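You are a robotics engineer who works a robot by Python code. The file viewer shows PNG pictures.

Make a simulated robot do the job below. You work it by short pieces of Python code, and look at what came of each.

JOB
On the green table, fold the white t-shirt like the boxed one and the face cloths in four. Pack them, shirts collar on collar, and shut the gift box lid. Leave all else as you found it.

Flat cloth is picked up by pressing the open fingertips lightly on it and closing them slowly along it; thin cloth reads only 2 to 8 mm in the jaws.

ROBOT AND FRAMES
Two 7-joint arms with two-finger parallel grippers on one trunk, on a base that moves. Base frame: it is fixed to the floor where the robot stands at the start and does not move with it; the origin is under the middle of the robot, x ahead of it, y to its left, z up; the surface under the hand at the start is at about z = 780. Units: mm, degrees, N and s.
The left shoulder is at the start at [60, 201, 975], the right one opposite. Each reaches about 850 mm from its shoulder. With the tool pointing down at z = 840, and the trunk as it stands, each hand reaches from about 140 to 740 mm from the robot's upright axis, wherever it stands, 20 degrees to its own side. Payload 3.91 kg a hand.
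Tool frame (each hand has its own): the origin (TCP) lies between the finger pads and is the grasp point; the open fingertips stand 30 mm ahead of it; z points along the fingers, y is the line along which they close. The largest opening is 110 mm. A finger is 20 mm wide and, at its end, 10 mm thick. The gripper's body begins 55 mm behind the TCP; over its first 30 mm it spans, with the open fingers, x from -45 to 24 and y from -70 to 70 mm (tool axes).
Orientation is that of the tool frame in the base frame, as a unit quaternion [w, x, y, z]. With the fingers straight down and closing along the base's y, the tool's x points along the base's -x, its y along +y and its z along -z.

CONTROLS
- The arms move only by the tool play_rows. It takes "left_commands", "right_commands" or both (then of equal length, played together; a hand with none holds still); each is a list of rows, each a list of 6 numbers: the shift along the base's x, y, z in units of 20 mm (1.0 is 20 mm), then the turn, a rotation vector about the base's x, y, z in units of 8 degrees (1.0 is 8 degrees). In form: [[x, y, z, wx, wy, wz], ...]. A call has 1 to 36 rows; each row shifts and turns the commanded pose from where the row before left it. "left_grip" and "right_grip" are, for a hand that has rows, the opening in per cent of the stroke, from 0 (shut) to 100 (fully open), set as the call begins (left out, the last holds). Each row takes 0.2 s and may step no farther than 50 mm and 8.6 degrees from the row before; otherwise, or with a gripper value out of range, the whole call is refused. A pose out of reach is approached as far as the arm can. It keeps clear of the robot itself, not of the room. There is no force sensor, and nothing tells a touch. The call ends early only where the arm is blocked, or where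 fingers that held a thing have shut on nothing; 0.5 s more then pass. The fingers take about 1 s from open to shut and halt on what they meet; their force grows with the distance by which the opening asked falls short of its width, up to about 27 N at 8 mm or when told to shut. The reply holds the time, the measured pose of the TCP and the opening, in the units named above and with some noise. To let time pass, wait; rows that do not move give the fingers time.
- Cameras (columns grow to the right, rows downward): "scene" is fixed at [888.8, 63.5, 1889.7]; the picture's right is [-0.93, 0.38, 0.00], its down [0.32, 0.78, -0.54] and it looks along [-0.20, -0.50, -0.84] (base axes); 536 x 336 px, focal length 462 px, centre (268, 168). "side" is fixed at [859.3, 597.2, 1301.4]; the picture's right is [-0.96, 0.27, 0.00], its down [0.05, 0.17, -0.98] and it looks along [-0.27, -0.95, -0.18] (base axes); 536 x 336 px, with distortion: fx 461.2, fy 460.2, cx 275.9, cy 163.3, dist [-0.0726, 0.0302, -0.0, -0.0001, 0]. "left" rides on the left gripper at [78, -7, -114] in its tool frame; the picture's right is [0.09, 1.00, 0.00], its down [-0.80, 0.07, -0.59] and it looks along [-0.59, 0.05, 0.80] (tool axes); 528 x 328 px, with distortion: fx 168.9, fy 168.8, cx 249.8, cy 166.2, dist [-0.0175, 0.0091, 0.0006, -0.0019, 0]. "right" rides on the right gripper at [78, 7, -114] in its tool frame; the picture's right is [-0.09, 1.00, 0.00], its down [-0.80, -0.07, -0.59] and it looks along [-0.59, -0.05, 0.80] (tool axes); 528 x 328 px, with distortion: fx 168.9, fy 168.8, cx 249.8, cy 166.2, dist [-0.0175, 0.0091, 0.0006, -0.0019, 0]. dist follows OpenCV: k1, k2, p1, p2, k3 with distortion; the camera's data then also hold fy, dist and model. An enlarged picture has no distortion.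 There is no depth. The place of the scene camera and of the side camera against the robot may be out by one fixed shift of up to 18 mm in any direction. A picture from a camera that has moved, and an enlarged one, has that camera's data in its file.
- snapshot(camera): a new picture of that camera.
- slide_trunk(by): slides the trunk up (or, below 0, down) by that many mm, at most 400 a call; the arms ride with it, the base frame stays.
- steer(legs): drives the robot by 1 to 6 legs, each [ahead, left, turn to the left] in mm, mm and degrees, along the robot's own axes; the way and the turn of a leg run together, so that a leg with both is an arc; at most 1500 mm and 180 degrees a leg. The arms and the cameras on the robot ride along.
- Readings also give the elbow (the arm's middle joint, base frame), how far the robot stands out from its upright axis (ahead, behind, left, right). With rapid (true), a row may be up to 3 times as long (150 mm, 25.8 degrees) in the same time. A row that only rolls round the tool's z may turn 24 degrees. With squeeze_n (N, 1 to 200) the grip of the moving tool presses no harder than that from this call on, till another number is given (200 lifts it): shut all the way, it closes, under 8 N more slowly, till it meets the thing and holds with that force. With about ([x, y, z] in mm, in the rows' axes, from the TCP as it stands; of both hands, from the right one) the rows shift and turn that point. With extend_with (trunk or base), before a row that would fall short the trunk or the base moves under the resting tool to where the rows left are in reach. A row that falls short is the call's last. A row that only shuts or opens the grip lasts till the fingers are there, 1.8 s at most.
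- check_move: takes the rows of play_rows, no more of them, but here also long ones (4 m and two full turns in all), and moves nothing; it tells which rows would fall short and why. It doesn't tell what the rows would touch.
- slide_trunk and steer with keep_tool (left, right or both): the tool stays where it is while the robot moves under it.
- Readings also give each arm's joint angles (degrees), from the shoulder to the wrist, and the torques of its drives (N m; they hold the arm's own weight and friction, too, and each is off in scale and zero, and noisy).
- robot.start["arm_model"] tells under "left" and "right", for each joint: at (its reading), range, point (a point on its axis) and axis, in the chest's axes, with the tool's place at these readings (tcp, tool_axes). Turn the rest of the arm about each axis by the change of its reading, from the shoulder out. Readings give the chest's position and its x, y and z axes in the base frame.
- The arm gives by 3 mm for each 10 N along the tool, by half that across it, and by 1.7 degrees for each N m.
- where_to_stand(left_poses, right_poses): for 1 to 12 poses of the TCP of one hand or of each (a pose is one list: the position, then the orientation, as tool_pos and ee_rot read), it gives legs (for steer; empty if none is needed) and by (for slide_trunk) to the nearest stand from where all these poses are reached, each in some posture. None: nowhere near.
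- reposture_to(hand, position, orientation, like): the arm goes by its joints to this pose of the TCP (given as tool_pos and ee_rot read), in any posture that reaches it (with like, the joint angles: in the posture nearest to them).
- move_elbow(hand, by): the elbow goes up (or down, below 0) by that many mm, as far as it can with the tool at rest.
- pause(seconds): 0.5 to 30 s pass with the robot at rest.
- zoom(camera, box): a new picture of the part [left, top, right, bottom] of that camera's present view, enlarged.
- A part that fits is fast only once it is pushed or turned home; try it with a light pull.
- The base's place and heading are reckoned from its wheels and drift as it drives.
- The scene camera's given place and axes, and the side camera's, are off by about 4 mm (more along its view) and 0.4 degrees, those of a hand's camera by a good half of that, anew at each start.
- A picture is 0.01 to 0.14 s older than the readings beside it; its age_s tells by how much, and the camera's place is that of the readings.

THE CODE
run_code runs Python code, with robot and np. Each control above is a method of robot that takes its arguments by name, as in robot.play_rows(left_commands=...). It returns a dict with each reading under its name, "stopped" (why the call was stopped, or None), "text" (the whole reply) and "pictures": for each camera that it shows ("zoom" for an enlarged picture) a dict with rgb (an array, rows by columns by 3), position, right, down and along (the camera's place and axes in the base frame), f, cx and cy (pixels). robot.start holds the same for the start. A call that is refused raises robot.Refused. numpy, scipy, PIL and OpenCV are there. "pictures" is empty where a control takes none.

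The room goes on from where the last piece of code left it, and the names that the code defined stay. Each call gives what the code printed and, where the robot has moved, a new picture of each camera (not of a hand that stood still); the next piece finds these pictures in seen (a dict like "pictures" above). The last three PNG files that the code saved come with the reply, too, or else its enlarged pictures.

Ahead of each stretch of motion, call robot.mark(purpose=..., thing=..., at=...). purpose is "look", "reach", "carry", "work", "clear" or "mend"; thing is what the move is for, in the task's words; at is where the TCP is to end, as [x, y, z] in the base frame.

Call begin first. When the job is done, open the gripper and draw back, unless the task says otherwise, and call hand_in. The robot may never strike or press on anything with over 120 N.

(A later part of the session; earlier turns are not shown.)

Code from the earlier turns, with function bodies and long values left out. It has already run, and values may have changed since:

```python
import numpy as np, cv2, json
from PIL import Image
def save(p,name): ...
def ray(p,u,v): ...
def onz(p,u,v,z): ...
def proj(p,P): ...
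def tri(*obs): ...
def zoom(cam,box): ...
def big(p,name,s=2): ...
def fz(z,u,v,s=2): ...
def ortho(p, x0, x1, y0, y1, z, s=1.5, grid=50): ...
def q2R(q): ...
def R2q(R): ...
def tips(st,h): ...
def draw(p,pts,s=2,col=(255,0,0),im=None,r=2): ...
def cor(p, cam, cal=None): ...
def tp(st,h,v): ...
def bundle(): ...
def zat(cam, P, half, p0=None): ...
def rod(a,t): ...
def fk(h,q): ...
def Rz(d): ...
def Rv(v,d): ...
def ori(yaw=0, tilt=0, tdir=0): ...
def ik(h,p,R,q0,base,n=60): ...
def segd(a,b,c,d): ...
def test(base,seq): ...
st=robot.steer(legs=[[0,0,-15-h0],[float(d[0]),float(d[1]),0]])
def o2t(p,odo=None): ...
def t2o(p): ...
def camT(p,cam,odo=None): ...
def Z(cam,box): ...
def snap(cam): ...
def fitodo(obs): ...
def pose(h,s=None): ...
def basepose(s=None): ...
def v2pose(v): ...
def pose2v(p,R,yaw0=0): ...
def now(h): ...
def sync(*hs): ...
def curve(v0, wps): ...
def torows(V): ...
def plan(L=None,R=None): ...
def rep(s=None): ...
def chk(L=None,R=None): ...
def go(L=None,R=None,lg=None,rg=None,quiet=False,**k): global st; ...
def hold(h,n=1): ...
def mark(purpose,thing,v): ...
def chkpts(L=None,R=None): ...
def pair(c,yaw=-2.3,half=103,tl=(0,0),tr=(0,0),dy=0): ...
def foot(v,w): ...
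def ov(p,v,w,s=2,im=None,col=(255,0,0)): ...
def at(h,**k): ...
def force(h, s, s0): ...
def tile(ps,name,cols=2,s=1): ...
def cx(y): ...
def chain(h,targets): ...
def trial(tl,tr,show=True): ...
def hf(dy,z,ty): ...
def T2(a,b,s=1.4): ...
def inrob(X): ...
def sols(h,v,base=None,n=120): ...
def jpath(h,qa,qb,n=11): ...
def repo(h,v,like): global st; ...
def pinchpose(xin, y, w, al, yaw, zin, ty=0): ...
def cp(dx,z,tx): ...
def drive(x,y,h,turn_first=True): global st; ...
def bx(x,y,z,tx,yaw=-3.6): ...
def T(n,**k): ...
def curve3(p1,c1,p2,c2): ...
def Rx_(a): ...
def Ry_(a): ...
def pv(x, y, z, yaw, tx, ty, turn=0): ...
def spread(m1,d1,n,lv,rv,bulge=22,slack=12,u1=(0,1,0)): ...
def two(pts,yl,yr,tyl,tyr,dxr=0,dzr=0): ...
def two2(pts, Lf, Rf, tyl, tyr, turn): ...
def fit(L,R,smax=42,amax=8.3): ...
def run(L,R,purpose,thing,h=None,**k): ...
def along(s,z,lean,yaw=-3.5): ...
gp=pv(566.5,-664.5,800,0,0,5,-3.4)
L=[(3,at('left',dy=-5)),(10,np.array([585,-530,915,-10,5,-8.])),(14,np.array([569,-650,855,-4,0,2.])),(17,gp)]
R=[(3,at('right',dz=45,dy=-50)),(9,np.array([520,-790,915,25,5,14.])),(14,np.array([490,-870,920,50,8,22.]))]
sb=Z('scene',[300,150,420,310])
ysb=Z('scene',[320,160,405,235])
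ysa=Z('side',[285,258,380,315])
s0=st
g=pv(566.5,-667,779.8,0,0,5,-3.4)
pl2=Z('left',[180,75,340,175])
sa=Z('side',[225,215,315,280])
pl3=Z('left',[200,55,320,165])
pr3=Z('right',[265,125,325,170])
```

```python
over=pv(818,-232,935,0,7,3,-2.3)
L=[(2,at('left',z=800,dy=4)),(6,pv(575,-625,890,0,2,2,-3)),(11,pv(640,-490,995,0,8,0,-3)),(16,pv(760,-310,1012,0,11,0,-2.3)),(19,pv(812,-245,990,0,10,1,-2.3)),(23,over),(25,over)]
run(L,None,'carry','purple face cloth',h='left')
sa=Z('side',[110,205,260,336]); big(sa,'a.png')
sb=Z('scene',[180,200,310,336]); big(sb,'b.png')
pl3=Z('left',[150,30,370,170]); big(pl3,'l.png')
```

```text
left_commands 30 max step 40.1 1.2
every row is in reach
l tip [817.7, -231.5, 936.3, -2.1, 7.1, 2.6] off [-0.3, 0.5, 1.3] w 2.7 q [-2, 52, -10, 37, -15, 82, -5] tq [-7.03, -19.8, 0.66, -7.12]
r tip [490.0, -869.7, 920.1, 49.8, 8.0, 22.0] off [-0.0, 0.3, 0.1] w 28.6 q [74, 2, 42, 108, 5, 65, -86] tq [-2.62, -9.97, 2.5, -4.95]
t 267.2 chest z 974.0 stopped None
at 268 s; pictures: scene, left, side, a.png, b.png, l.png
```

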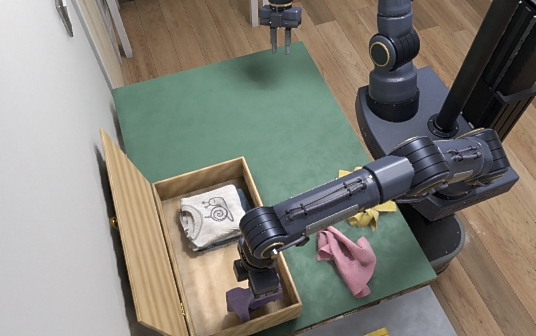

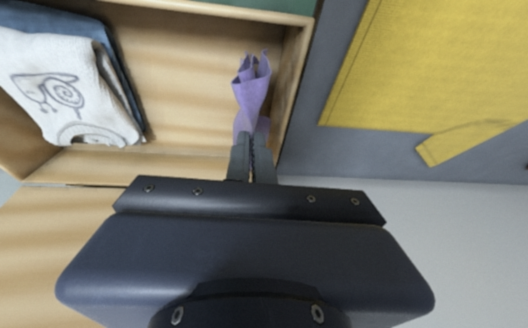

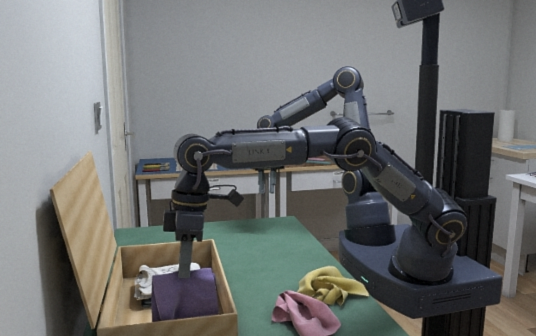

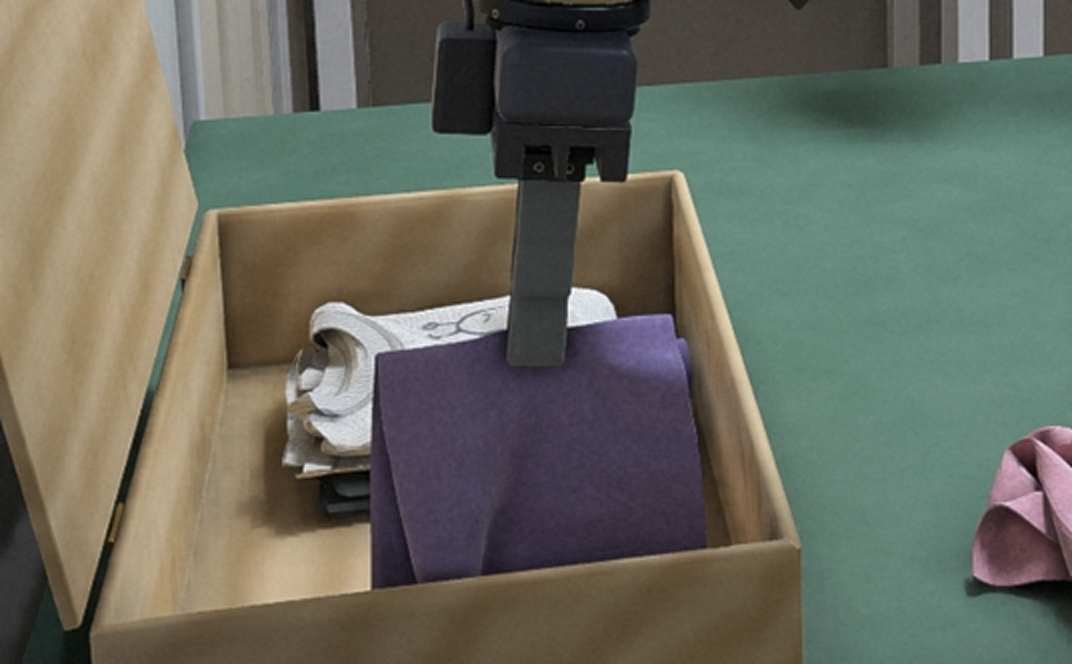

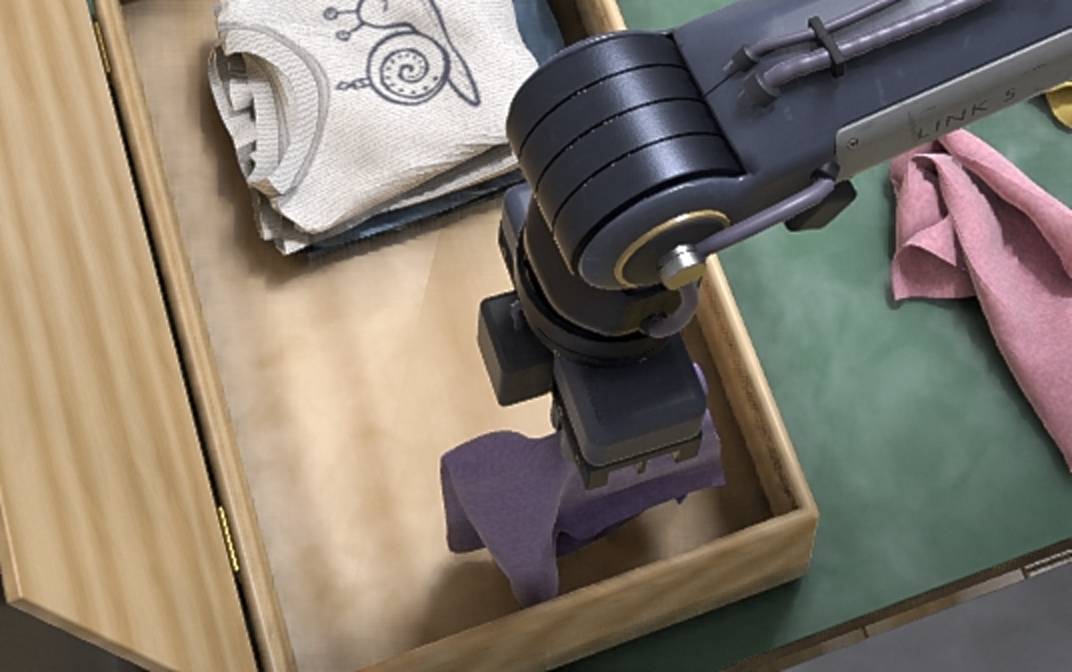

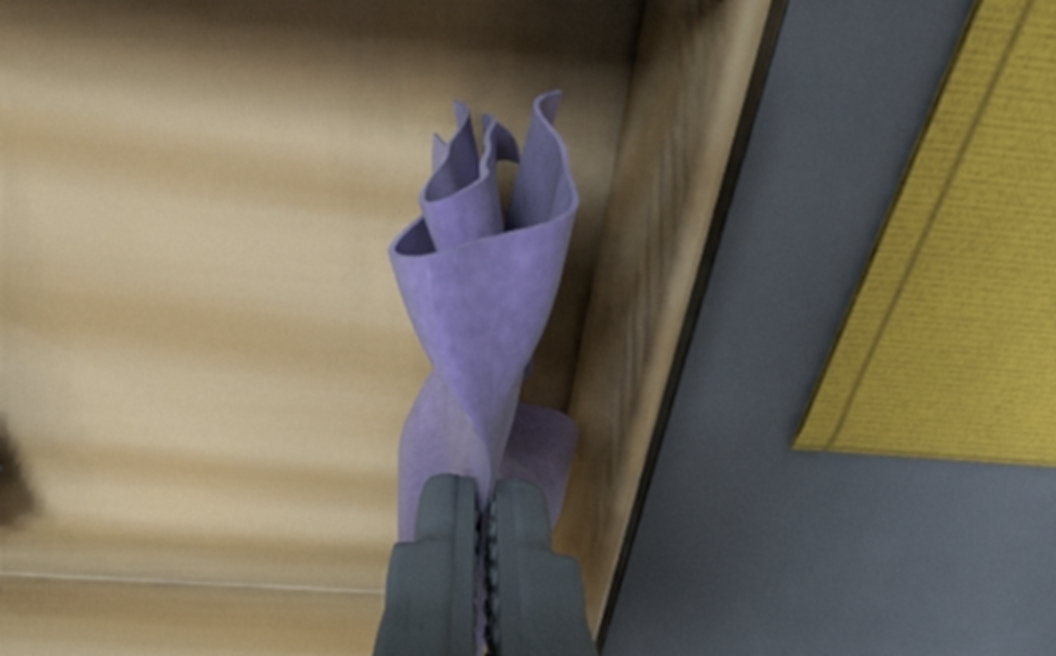

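```python
def bp(y,z,tx,ty,x=818): return pv(x+(y+232)*.04,y,z,0,tx,ty,-2.3)
L=[(3,bp(-240,898,5,6)),(6,bp(-270,866,4,12)),(10,bp(-315,826,3,14)),(14,bp(-350,797,2,10))]
run(L,None,'carry','purple face cloth',h='left')
sb=Z('scene',[190,220,300,330]); big(sb,'b.png')
pl3=Z('left',[170,30,430,190]); big(pl3,'l.png')
```

```text
left_commands 14 max step 16.4 2.4
every row is in reach
l tip [812.9, -349.1, 797.9, -1.8, 2.3, 9.7] off [-0.4, 0.9, 0.9] w 2.4 q [-13, 66, -13, 44, -19, 72, 12] tq [-7.95, -20.86, 0.5, -6.48]
r tip [490.0, -869.9, 920.0, 49.8, 8.0, 22.0] off [-0.0, 0.1, -0.0] w 28.6 q [74, 2, 42, 108, 5, 65, -86] tq [-2.38, -9.81, 2.34, -4.89]
t 271.0 chest z 974.1 stopped None
at 271 s; pictures: scene, left, side, b.png, l.png
```

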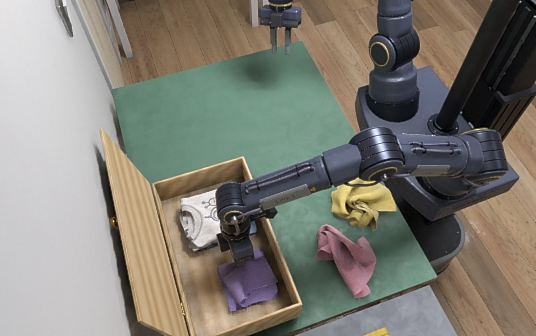

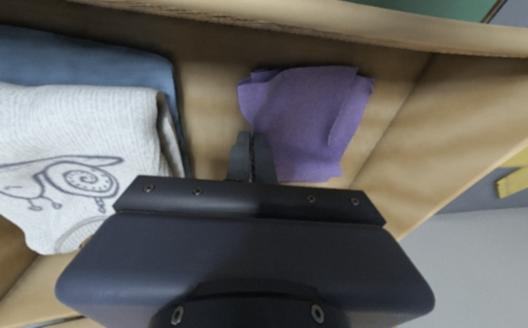

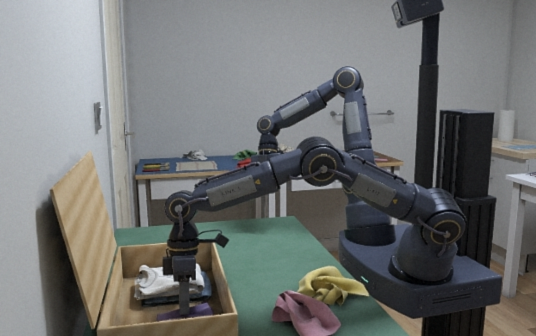

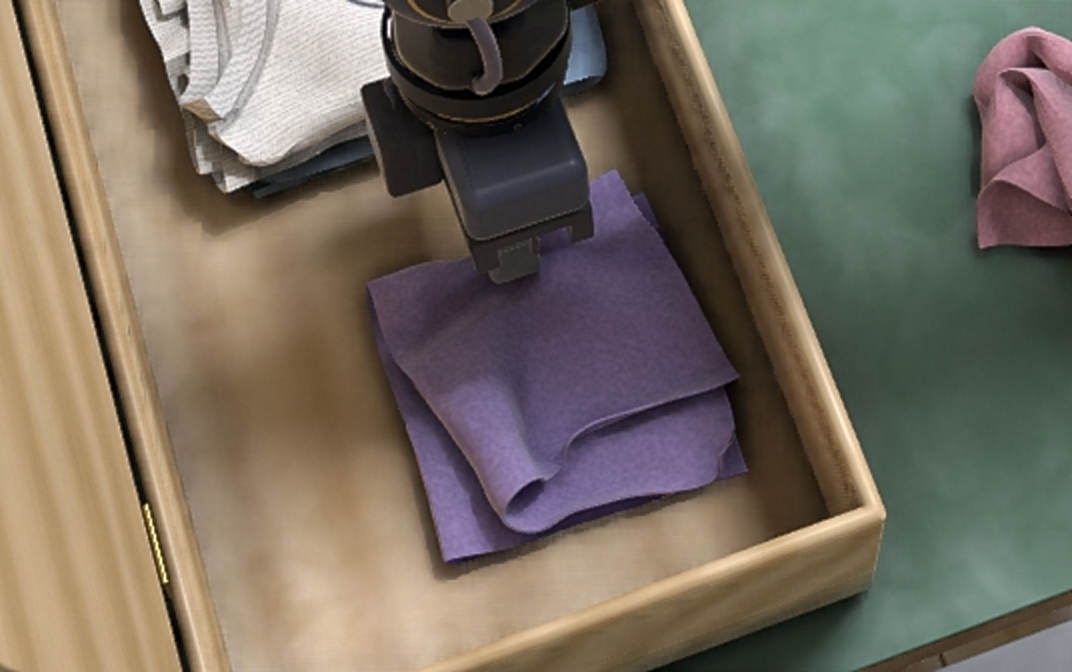

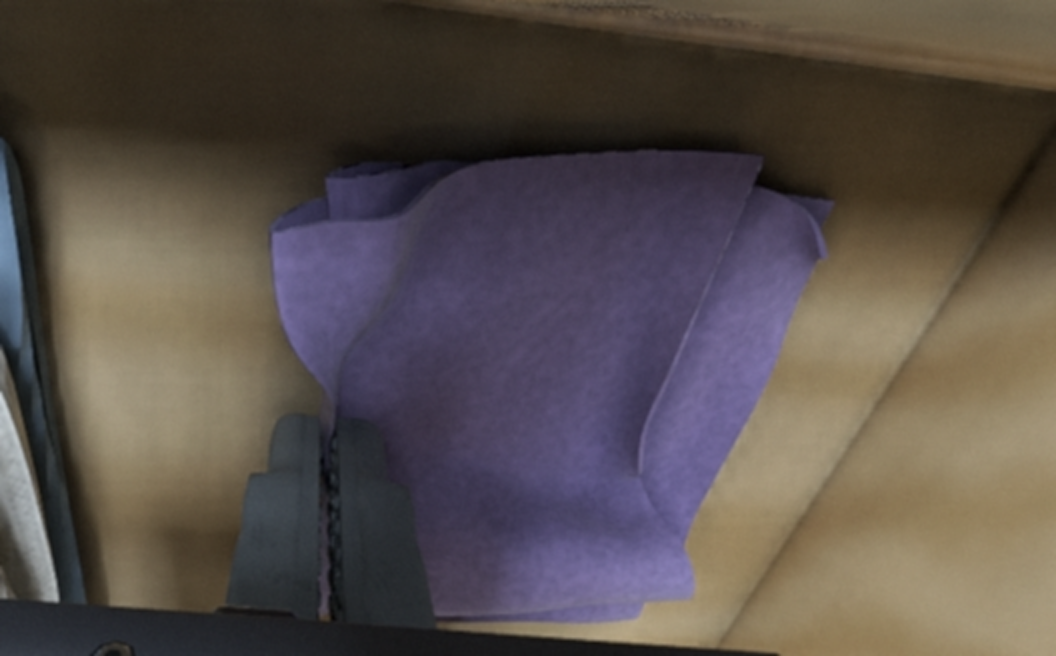

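```python
s0=st
e=bp(-349,786.8,2,-4)
mark('work','purple face cloth',e)
go([(4,e)],None);print(force('left',st,s0))
go([(4,bp(-344,788,2,-4))],None,lg=40);print(force('left',st,s0))
sb=Z('scene',[190,220,300,330]); big(sb,'b.png')
pl3=Z('left',[170,30,430,190]); big(pl3,'l.png')
```

```text
l tip [814.3, -347.7, 792.4, -2.4, 2.2, -4.2] off [1.0, 1.3, 5.6] w 2.4 q [-5, 64, -6, 46, -12, 69, 4] tq [-6.28, -16.21, 0.66, -3.16]
r tip [490.2, -869.9, 919.7, 49.7, 8.0, 22.0] off [0.2, 0.1, -0.3] w 28.6 q [74, 2, 42, 108, 5, 65, -86] tq [-2.25, -10.95, 2.3, -5.17]
t 272.3 chest z 973.9 stopped None
[2.1 0.6 7.7]
l tip [813.6, -344.1, 791.9, -2.4, 1.9, -3.9] off [0.1, -0.1, 3.9] w 40.1 q [-5, 64, -6, 45, -12, 70, 4] tq [-5.61, -18.92, -0.06, -4.54]
r tip [489.8, -870.1, 920.0, 49.7, 8.0, 22.0] off [-0.2, -0.1, -0.0] w 28.6 q [74, 2, 42, 108, 5, 65, -86] tq [-2.47, -9.87, 2.23, -5.03]
t 273.4 chest z 974.1 stopped None
[ 0.9 -1.7  4.3]
at 273 s; pictures: scene, left, side, b.png, l.png
```

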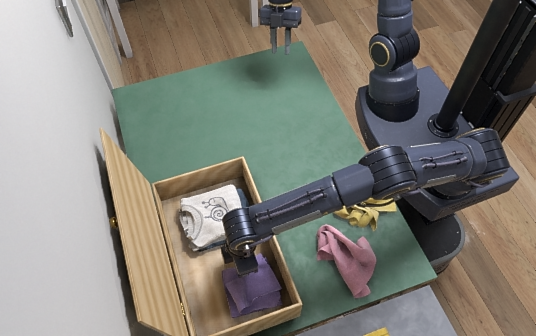

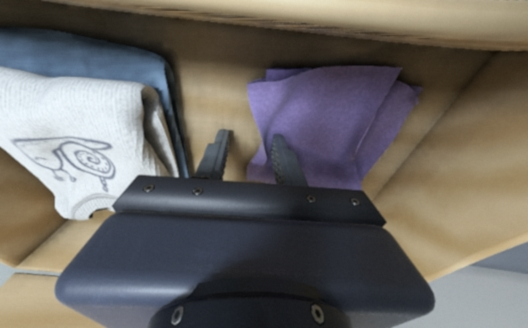

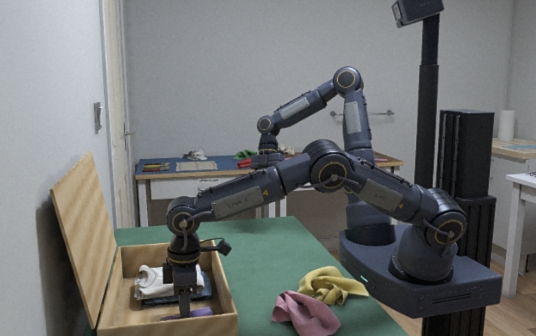

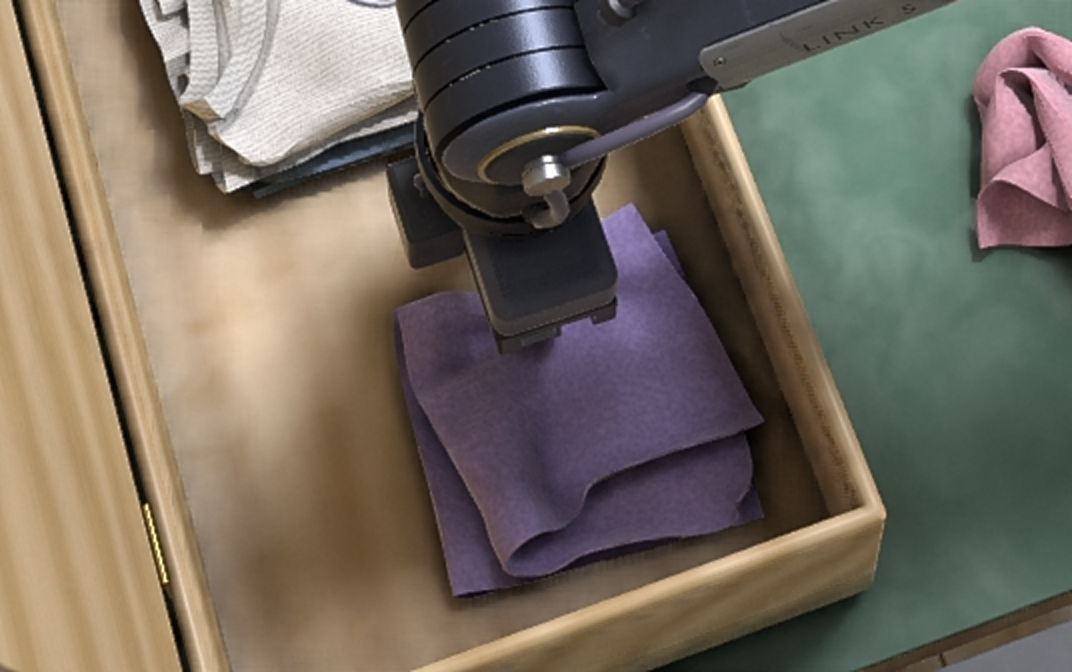

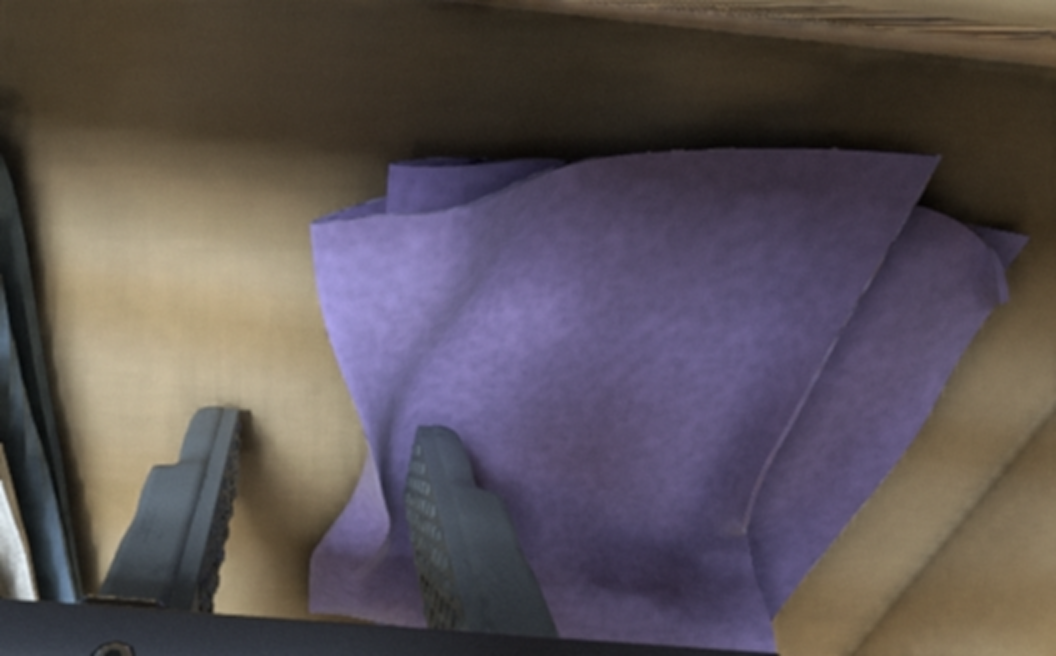

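```python
L=[(2,at('left',dz=18)),(6,bp(-300,860,4,-2,x=810))]
run(L,None,'clear','purple face cloth',h='left')
sb=Z('scene',[205,250,295,330]); big(sb,'b.png')
pl3=Z('left',[190,50,410,190]); big(pl3,'l.png')
sa=Z('side',[140,285,240,336]); big(sa,'a.png')
```

```text
left_commands 6 max step 21.7 1.0
every row is in reach
l tip [806.4, -299.4, 860.6, -2.5, 3.5, -2.1] off [-0.9, 0.6, 0.6] w 40.5 q [-4, 56, -7, 47, -13, 74, 1] tq [-7.71, -20.9, 0.84, -6.31]
r tip [490.1, -869.7, 920.1, 49.9, 8.0, 22.0] off [0.1, 0.3, 0.1] w 28.6 q [74, 2, 42, 108, 5, 65, -86] tq [-2.51, -10.36, 2.2, -4.99]
t 275.6 chest z 974.0 stopped None
at 276 s; pictures: scene, left, side, b.png, l.png, a.png
```

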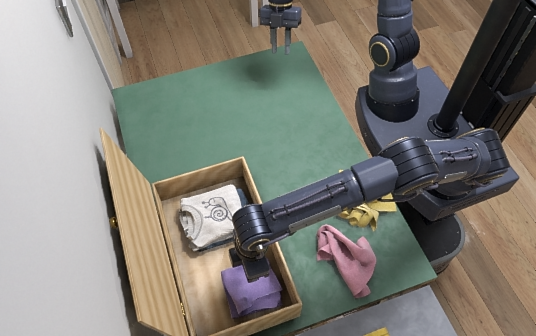

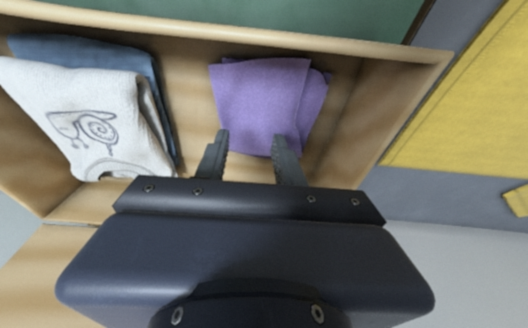

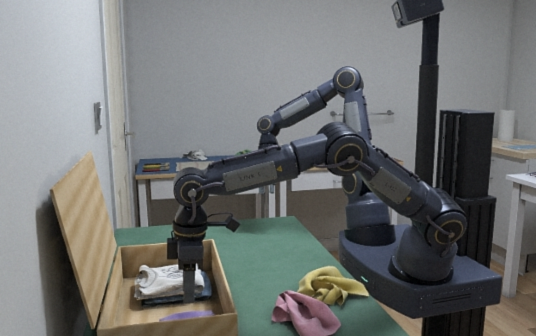

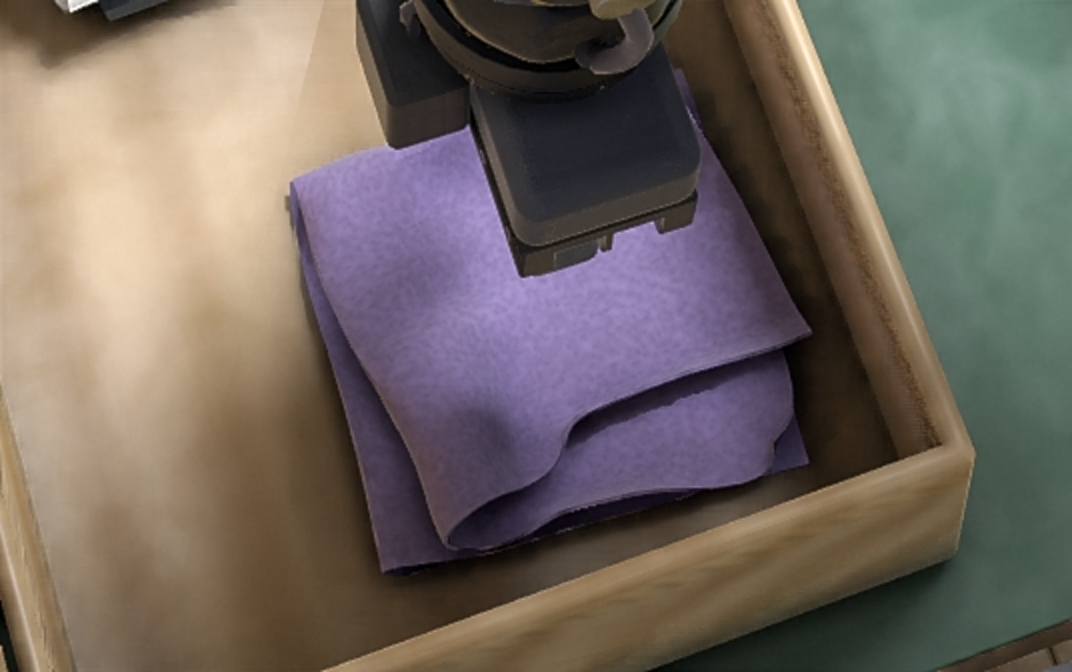

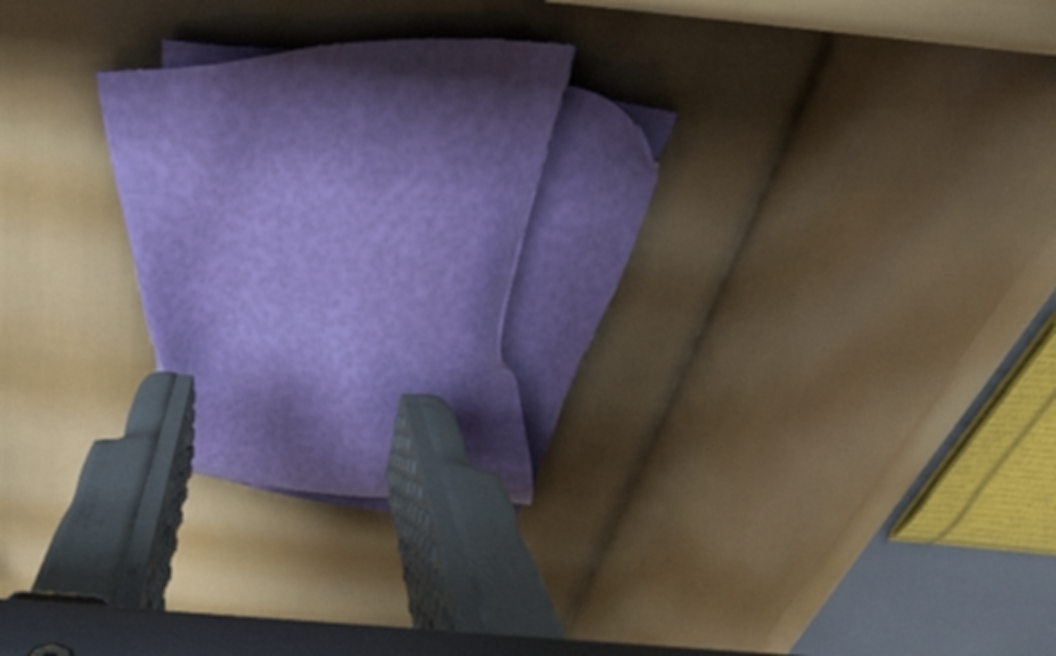

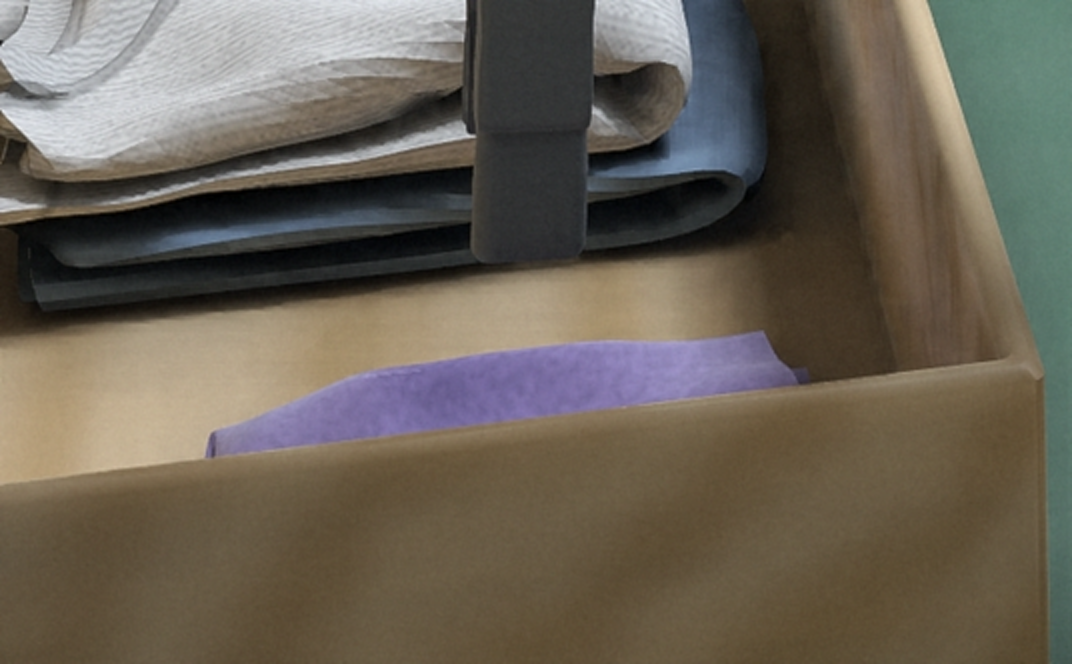

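```python
Dt=T('top corner',sb=(812,332),pl3=(574,45));Cb=T('bottom corner',sb=(808,463),pl3=(676,113))
T('fold far',sb=(291,182),sa=(210,432)); T('fold near',pl3=(97,72),sa=(763,331));T('inner fold near',pl3=(163,41),sa=(806,368),sb=(682,70))
T('tube end',sb=(447,535),pl3=(531,502));T('kink',sb=(572,425),pl3=(500,362))
print(onz(*fz(sb,383,572),790))
E=curve3(sb,[(750,350),(680,375),(610,403)],pl3,[(574,45),(556,120),(535,195),(515,280),(503,335),(500,362)])
E=curve3(sb,[(740,483),(680,489),(620,491),(560,513)],pl3,[(657,170),(640,225),(610,300),(575,375),(550,440),(535,475)])
```

```text
top corner [745.0, -244.0, 797.0] [0.4, 0.4]
bottom corner [759.0, -213.0, 785.0] [0.5, 0.5]
fold far [869.0, -346.0, 789.0] [0.4, 0.4]
fold near [756.0, -351.0, 792.0] [0.1, 0.1]
inner fold near [749.0, -335.0, 791.0] [0.4, 0.2, 0.5]
tube end [862.0, -227.0, 805.0] [0.5, 0.5]
kink [819.0, -245.0, 800.0] [0.0, 0.0]
[ 881.44691342 -228.74995238  790.        ]
[ 764. -245.  801.] 0.1
[ 785. -246.  801.] 0.1
[ 806. -246.  801.] 0.1
[ 780. -214.  789.] 0.1
[ 796. -218.  795.] 0.0
[ 813. -222.  800.] 0.0
[ 830. -223.  798.] 0.1
at 276 s; pictures: none, as the robot has not moved
```

```python
g=pv(788,-253,788.8,0,2,4,-2.3)
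L=[(4,pv(792,-258,822,0,3,3,-2.3)),(8,g)]
s0=st
run(L,None,'mend','purple face cloth',h='left',lg=32);print(force('left',st,s0))
pl3=Z('left',[170,60,350,175]); big(pl3,'l.png')
sb=Z('scene',[205,250,295,330]); big(sb,'b.png')
```

```text
left_commands 8 max step 16.8 1.6
every row is in reach
l tip [787.5, -252.0, 792.1, -2.2, 2.3, 3.9] off [-0.5, 1.0, 3.3] w 31.3 q [-2, 57, -10, 56, -17, 64, 1] tq [-6.98, -16.89, 0.95, -5.13]
r tip [490.0, -869.6, 920.0, 49.9, 8.0, 22.0] off [-0.0, 0.4, -0.0] w 28.6 q [74, 2, 42, 108, 5, 65, -86] tq [-2.49, -10.17, 2.46, -4.81]
t 278.2 chest z 974.0 stopped None
[-2.   0.7  7.3]
at 278 s; pictures: scene, left, side, l.png, b.png
```

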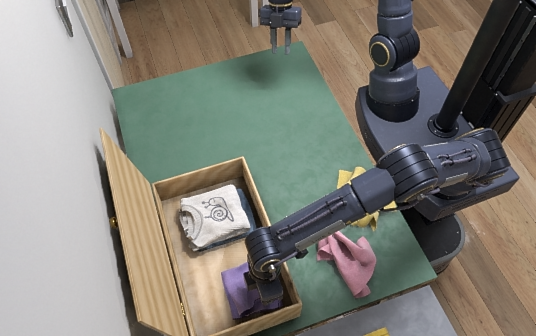

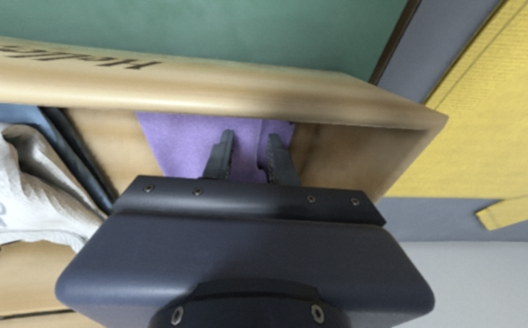

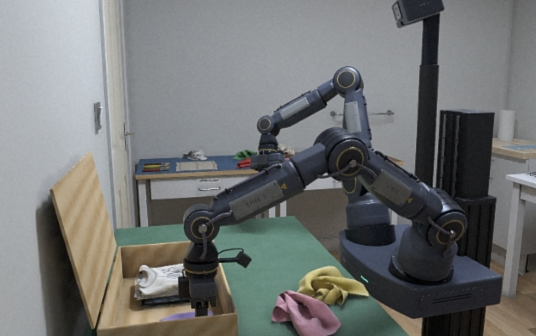

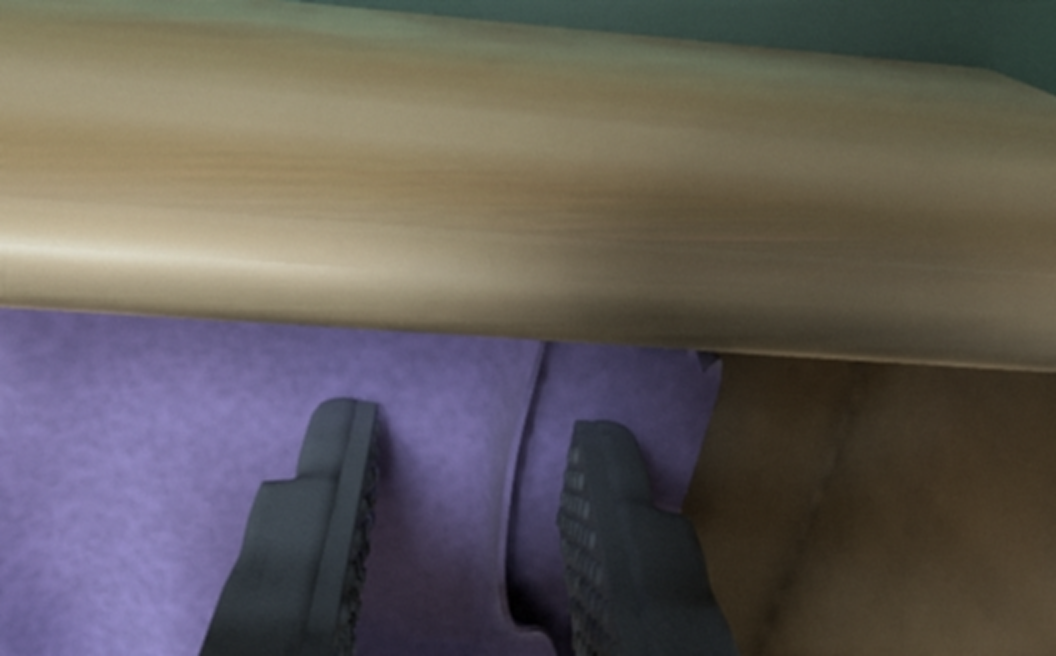

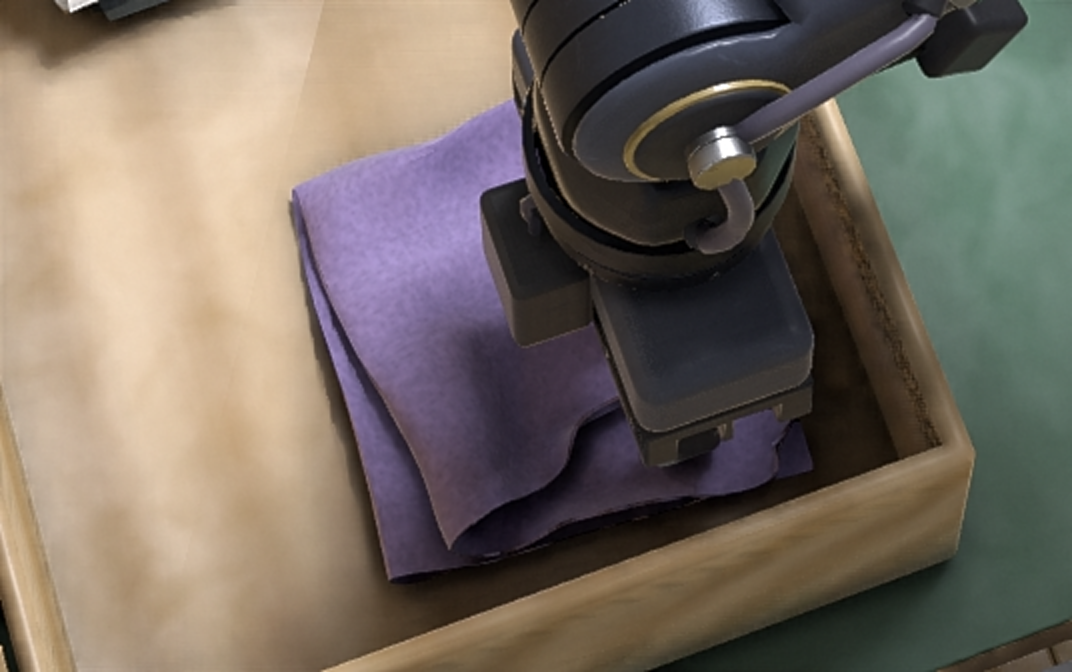

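```python
def sweep(h,ws,u,dz=None,sq=200):
    # close in steps while the inner finger (on the side u) stays where it is
    w0=st[h+'_opening'] if h+'_opening' in st else None
    for i,(w,d) in enumerate(ws):
        v=at(h,dx=u[0]*d,dy=u[1]*d,dz=0 if dz is None else dz[i])
        kw={h[0]+'g':w}
        go([(1,v)] if h=='left' else None,[(1,v)] if h=='right' else None,quiet=i<len(ws)-1,squeeze_n=sq,**kw)
sweep('left',[(22,5),(13,4.5),(0,5)],(-.04,-1),dz=[.8,0,-.3])
pl3=Z('left',[170,60,350,175]); big(pl3,'l.png')
sb=Z('scene',[205,250,295,330]); big(sb,'b.png')
```

```text
l tip [786.7, -266.9, 791.4, -2.3, 2.1, 3.9] off [-0.7, 0.6, 2.1] w 2.7 q [-3, 57, -10, 57, -17, 64, 2] tq [-6.79, -18.41, 0.63, -4.93]
r tip [490.0, -869.8, 920.1, 49.8, 8.0, 22.0] off [-0.0, 0.2, 0.1] w 28.6 q [74, 2, 42, 108, 5, 65, -86] tq [-2.33, -10.33, 2.37, -5.03]
t 280.6 chest z 974.0 stopped None
at 281 s; pictures: scene, left, side, l.png, b.png
```

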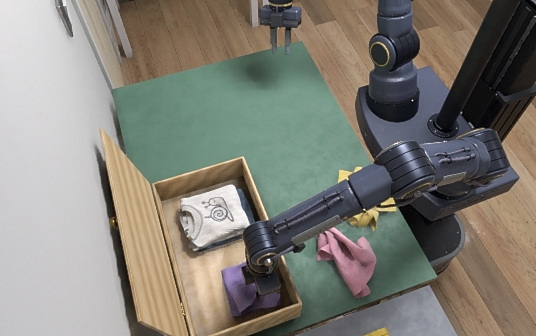

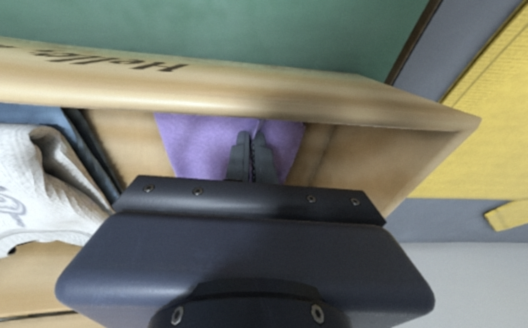

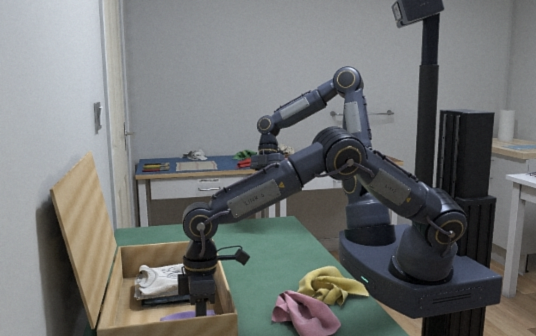

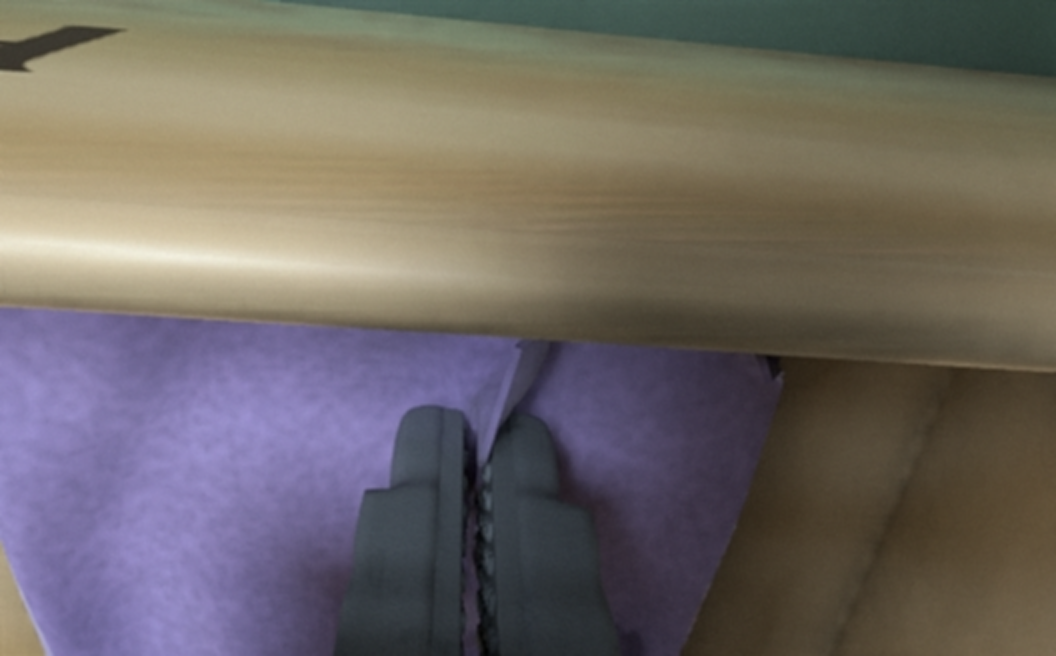

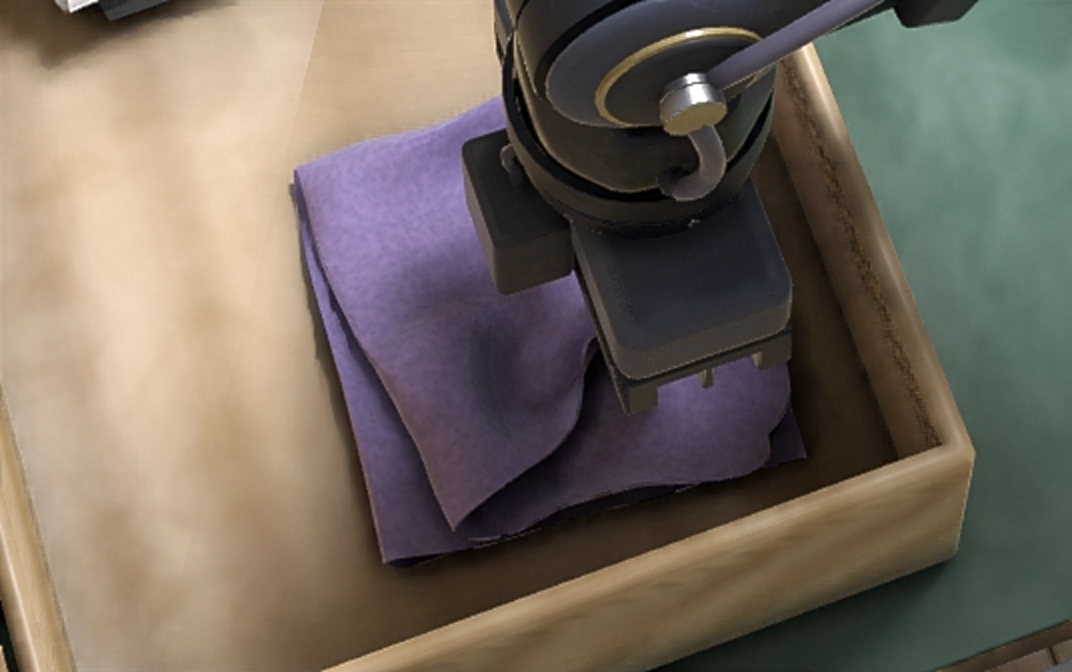

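```python
L=[(2,at('left',z=803,dy=3,dx=1)),(6,at('left',z=806,dy=22,dx=12)),(8,at('left',z=801,dy=26,dx=14,ty=2))]
run(L,None,'mend','purple face cloth',h='left')
pl3=Z('left',[130,60,350,195]); big(pl3,'l.png')
sb=Z('scene',[205,250,295,330]); big(sb,'b.png')
```

```text
left_commands 8 max step 7.4 1.0
every row is in reach
l tip [800.9, -240.5, 802.5, -2.2, 2.0, 1.9] off [-0.5, 1.0, 1.5] w 2.7 q [1, 58, -9, 49, -15, 69, -2] tq [-7.8, -20.47, 1.09, -6.4]
r tip [490.0, -869.5, 920.1, 49.8, 7.9, 22.0] off [0.0, 0.5, 0.1] w 28.6 q [74, 2, 42, 108, 5, 65, -86] tq [-2.54, -9.98, 2.39, -5.02]
t 282.5 chest z 974.0 stopped None
at 283 s; pictures: scene, left, side, l.png, b.png
```

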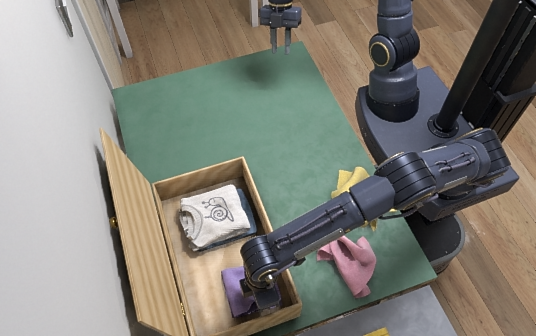

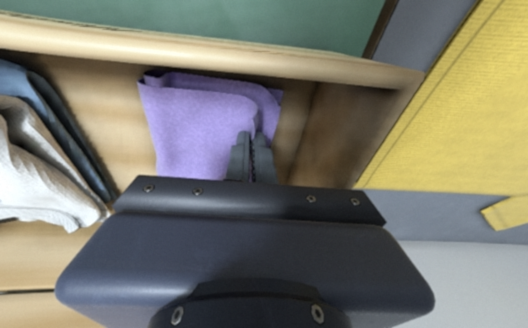

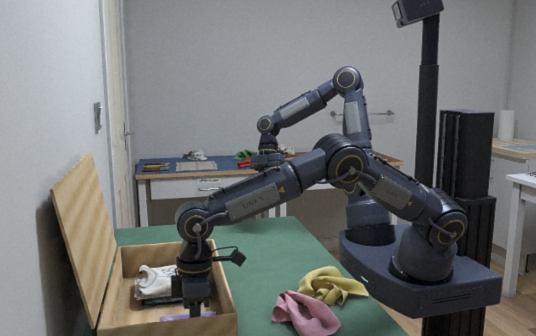

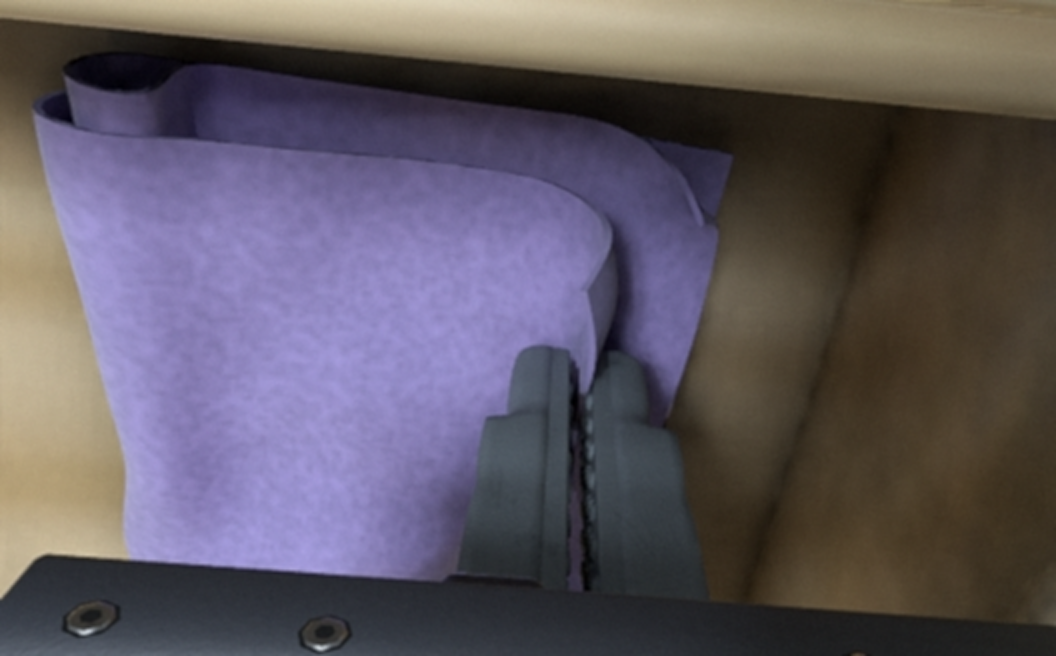

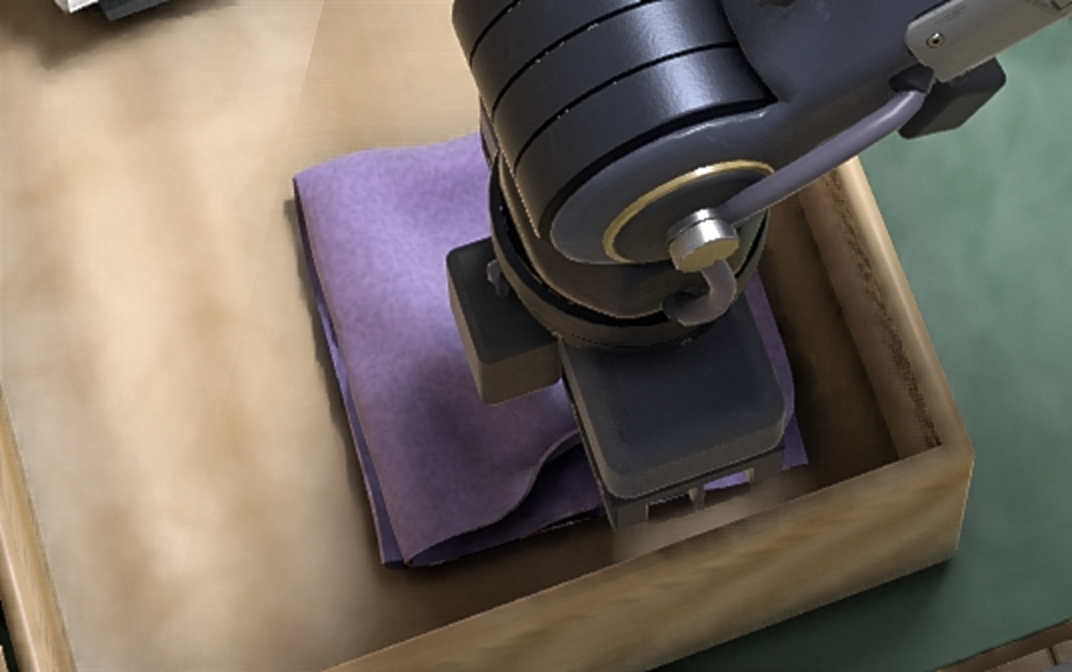

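```python
big(ysb,'b.png');big(ysa,'a.png');big(ortho(ysb,340,560,-540,-270,790,3.5),'o.png',1)
```

```text
at 283 s; pictures: b.png, a.png, o.png
```

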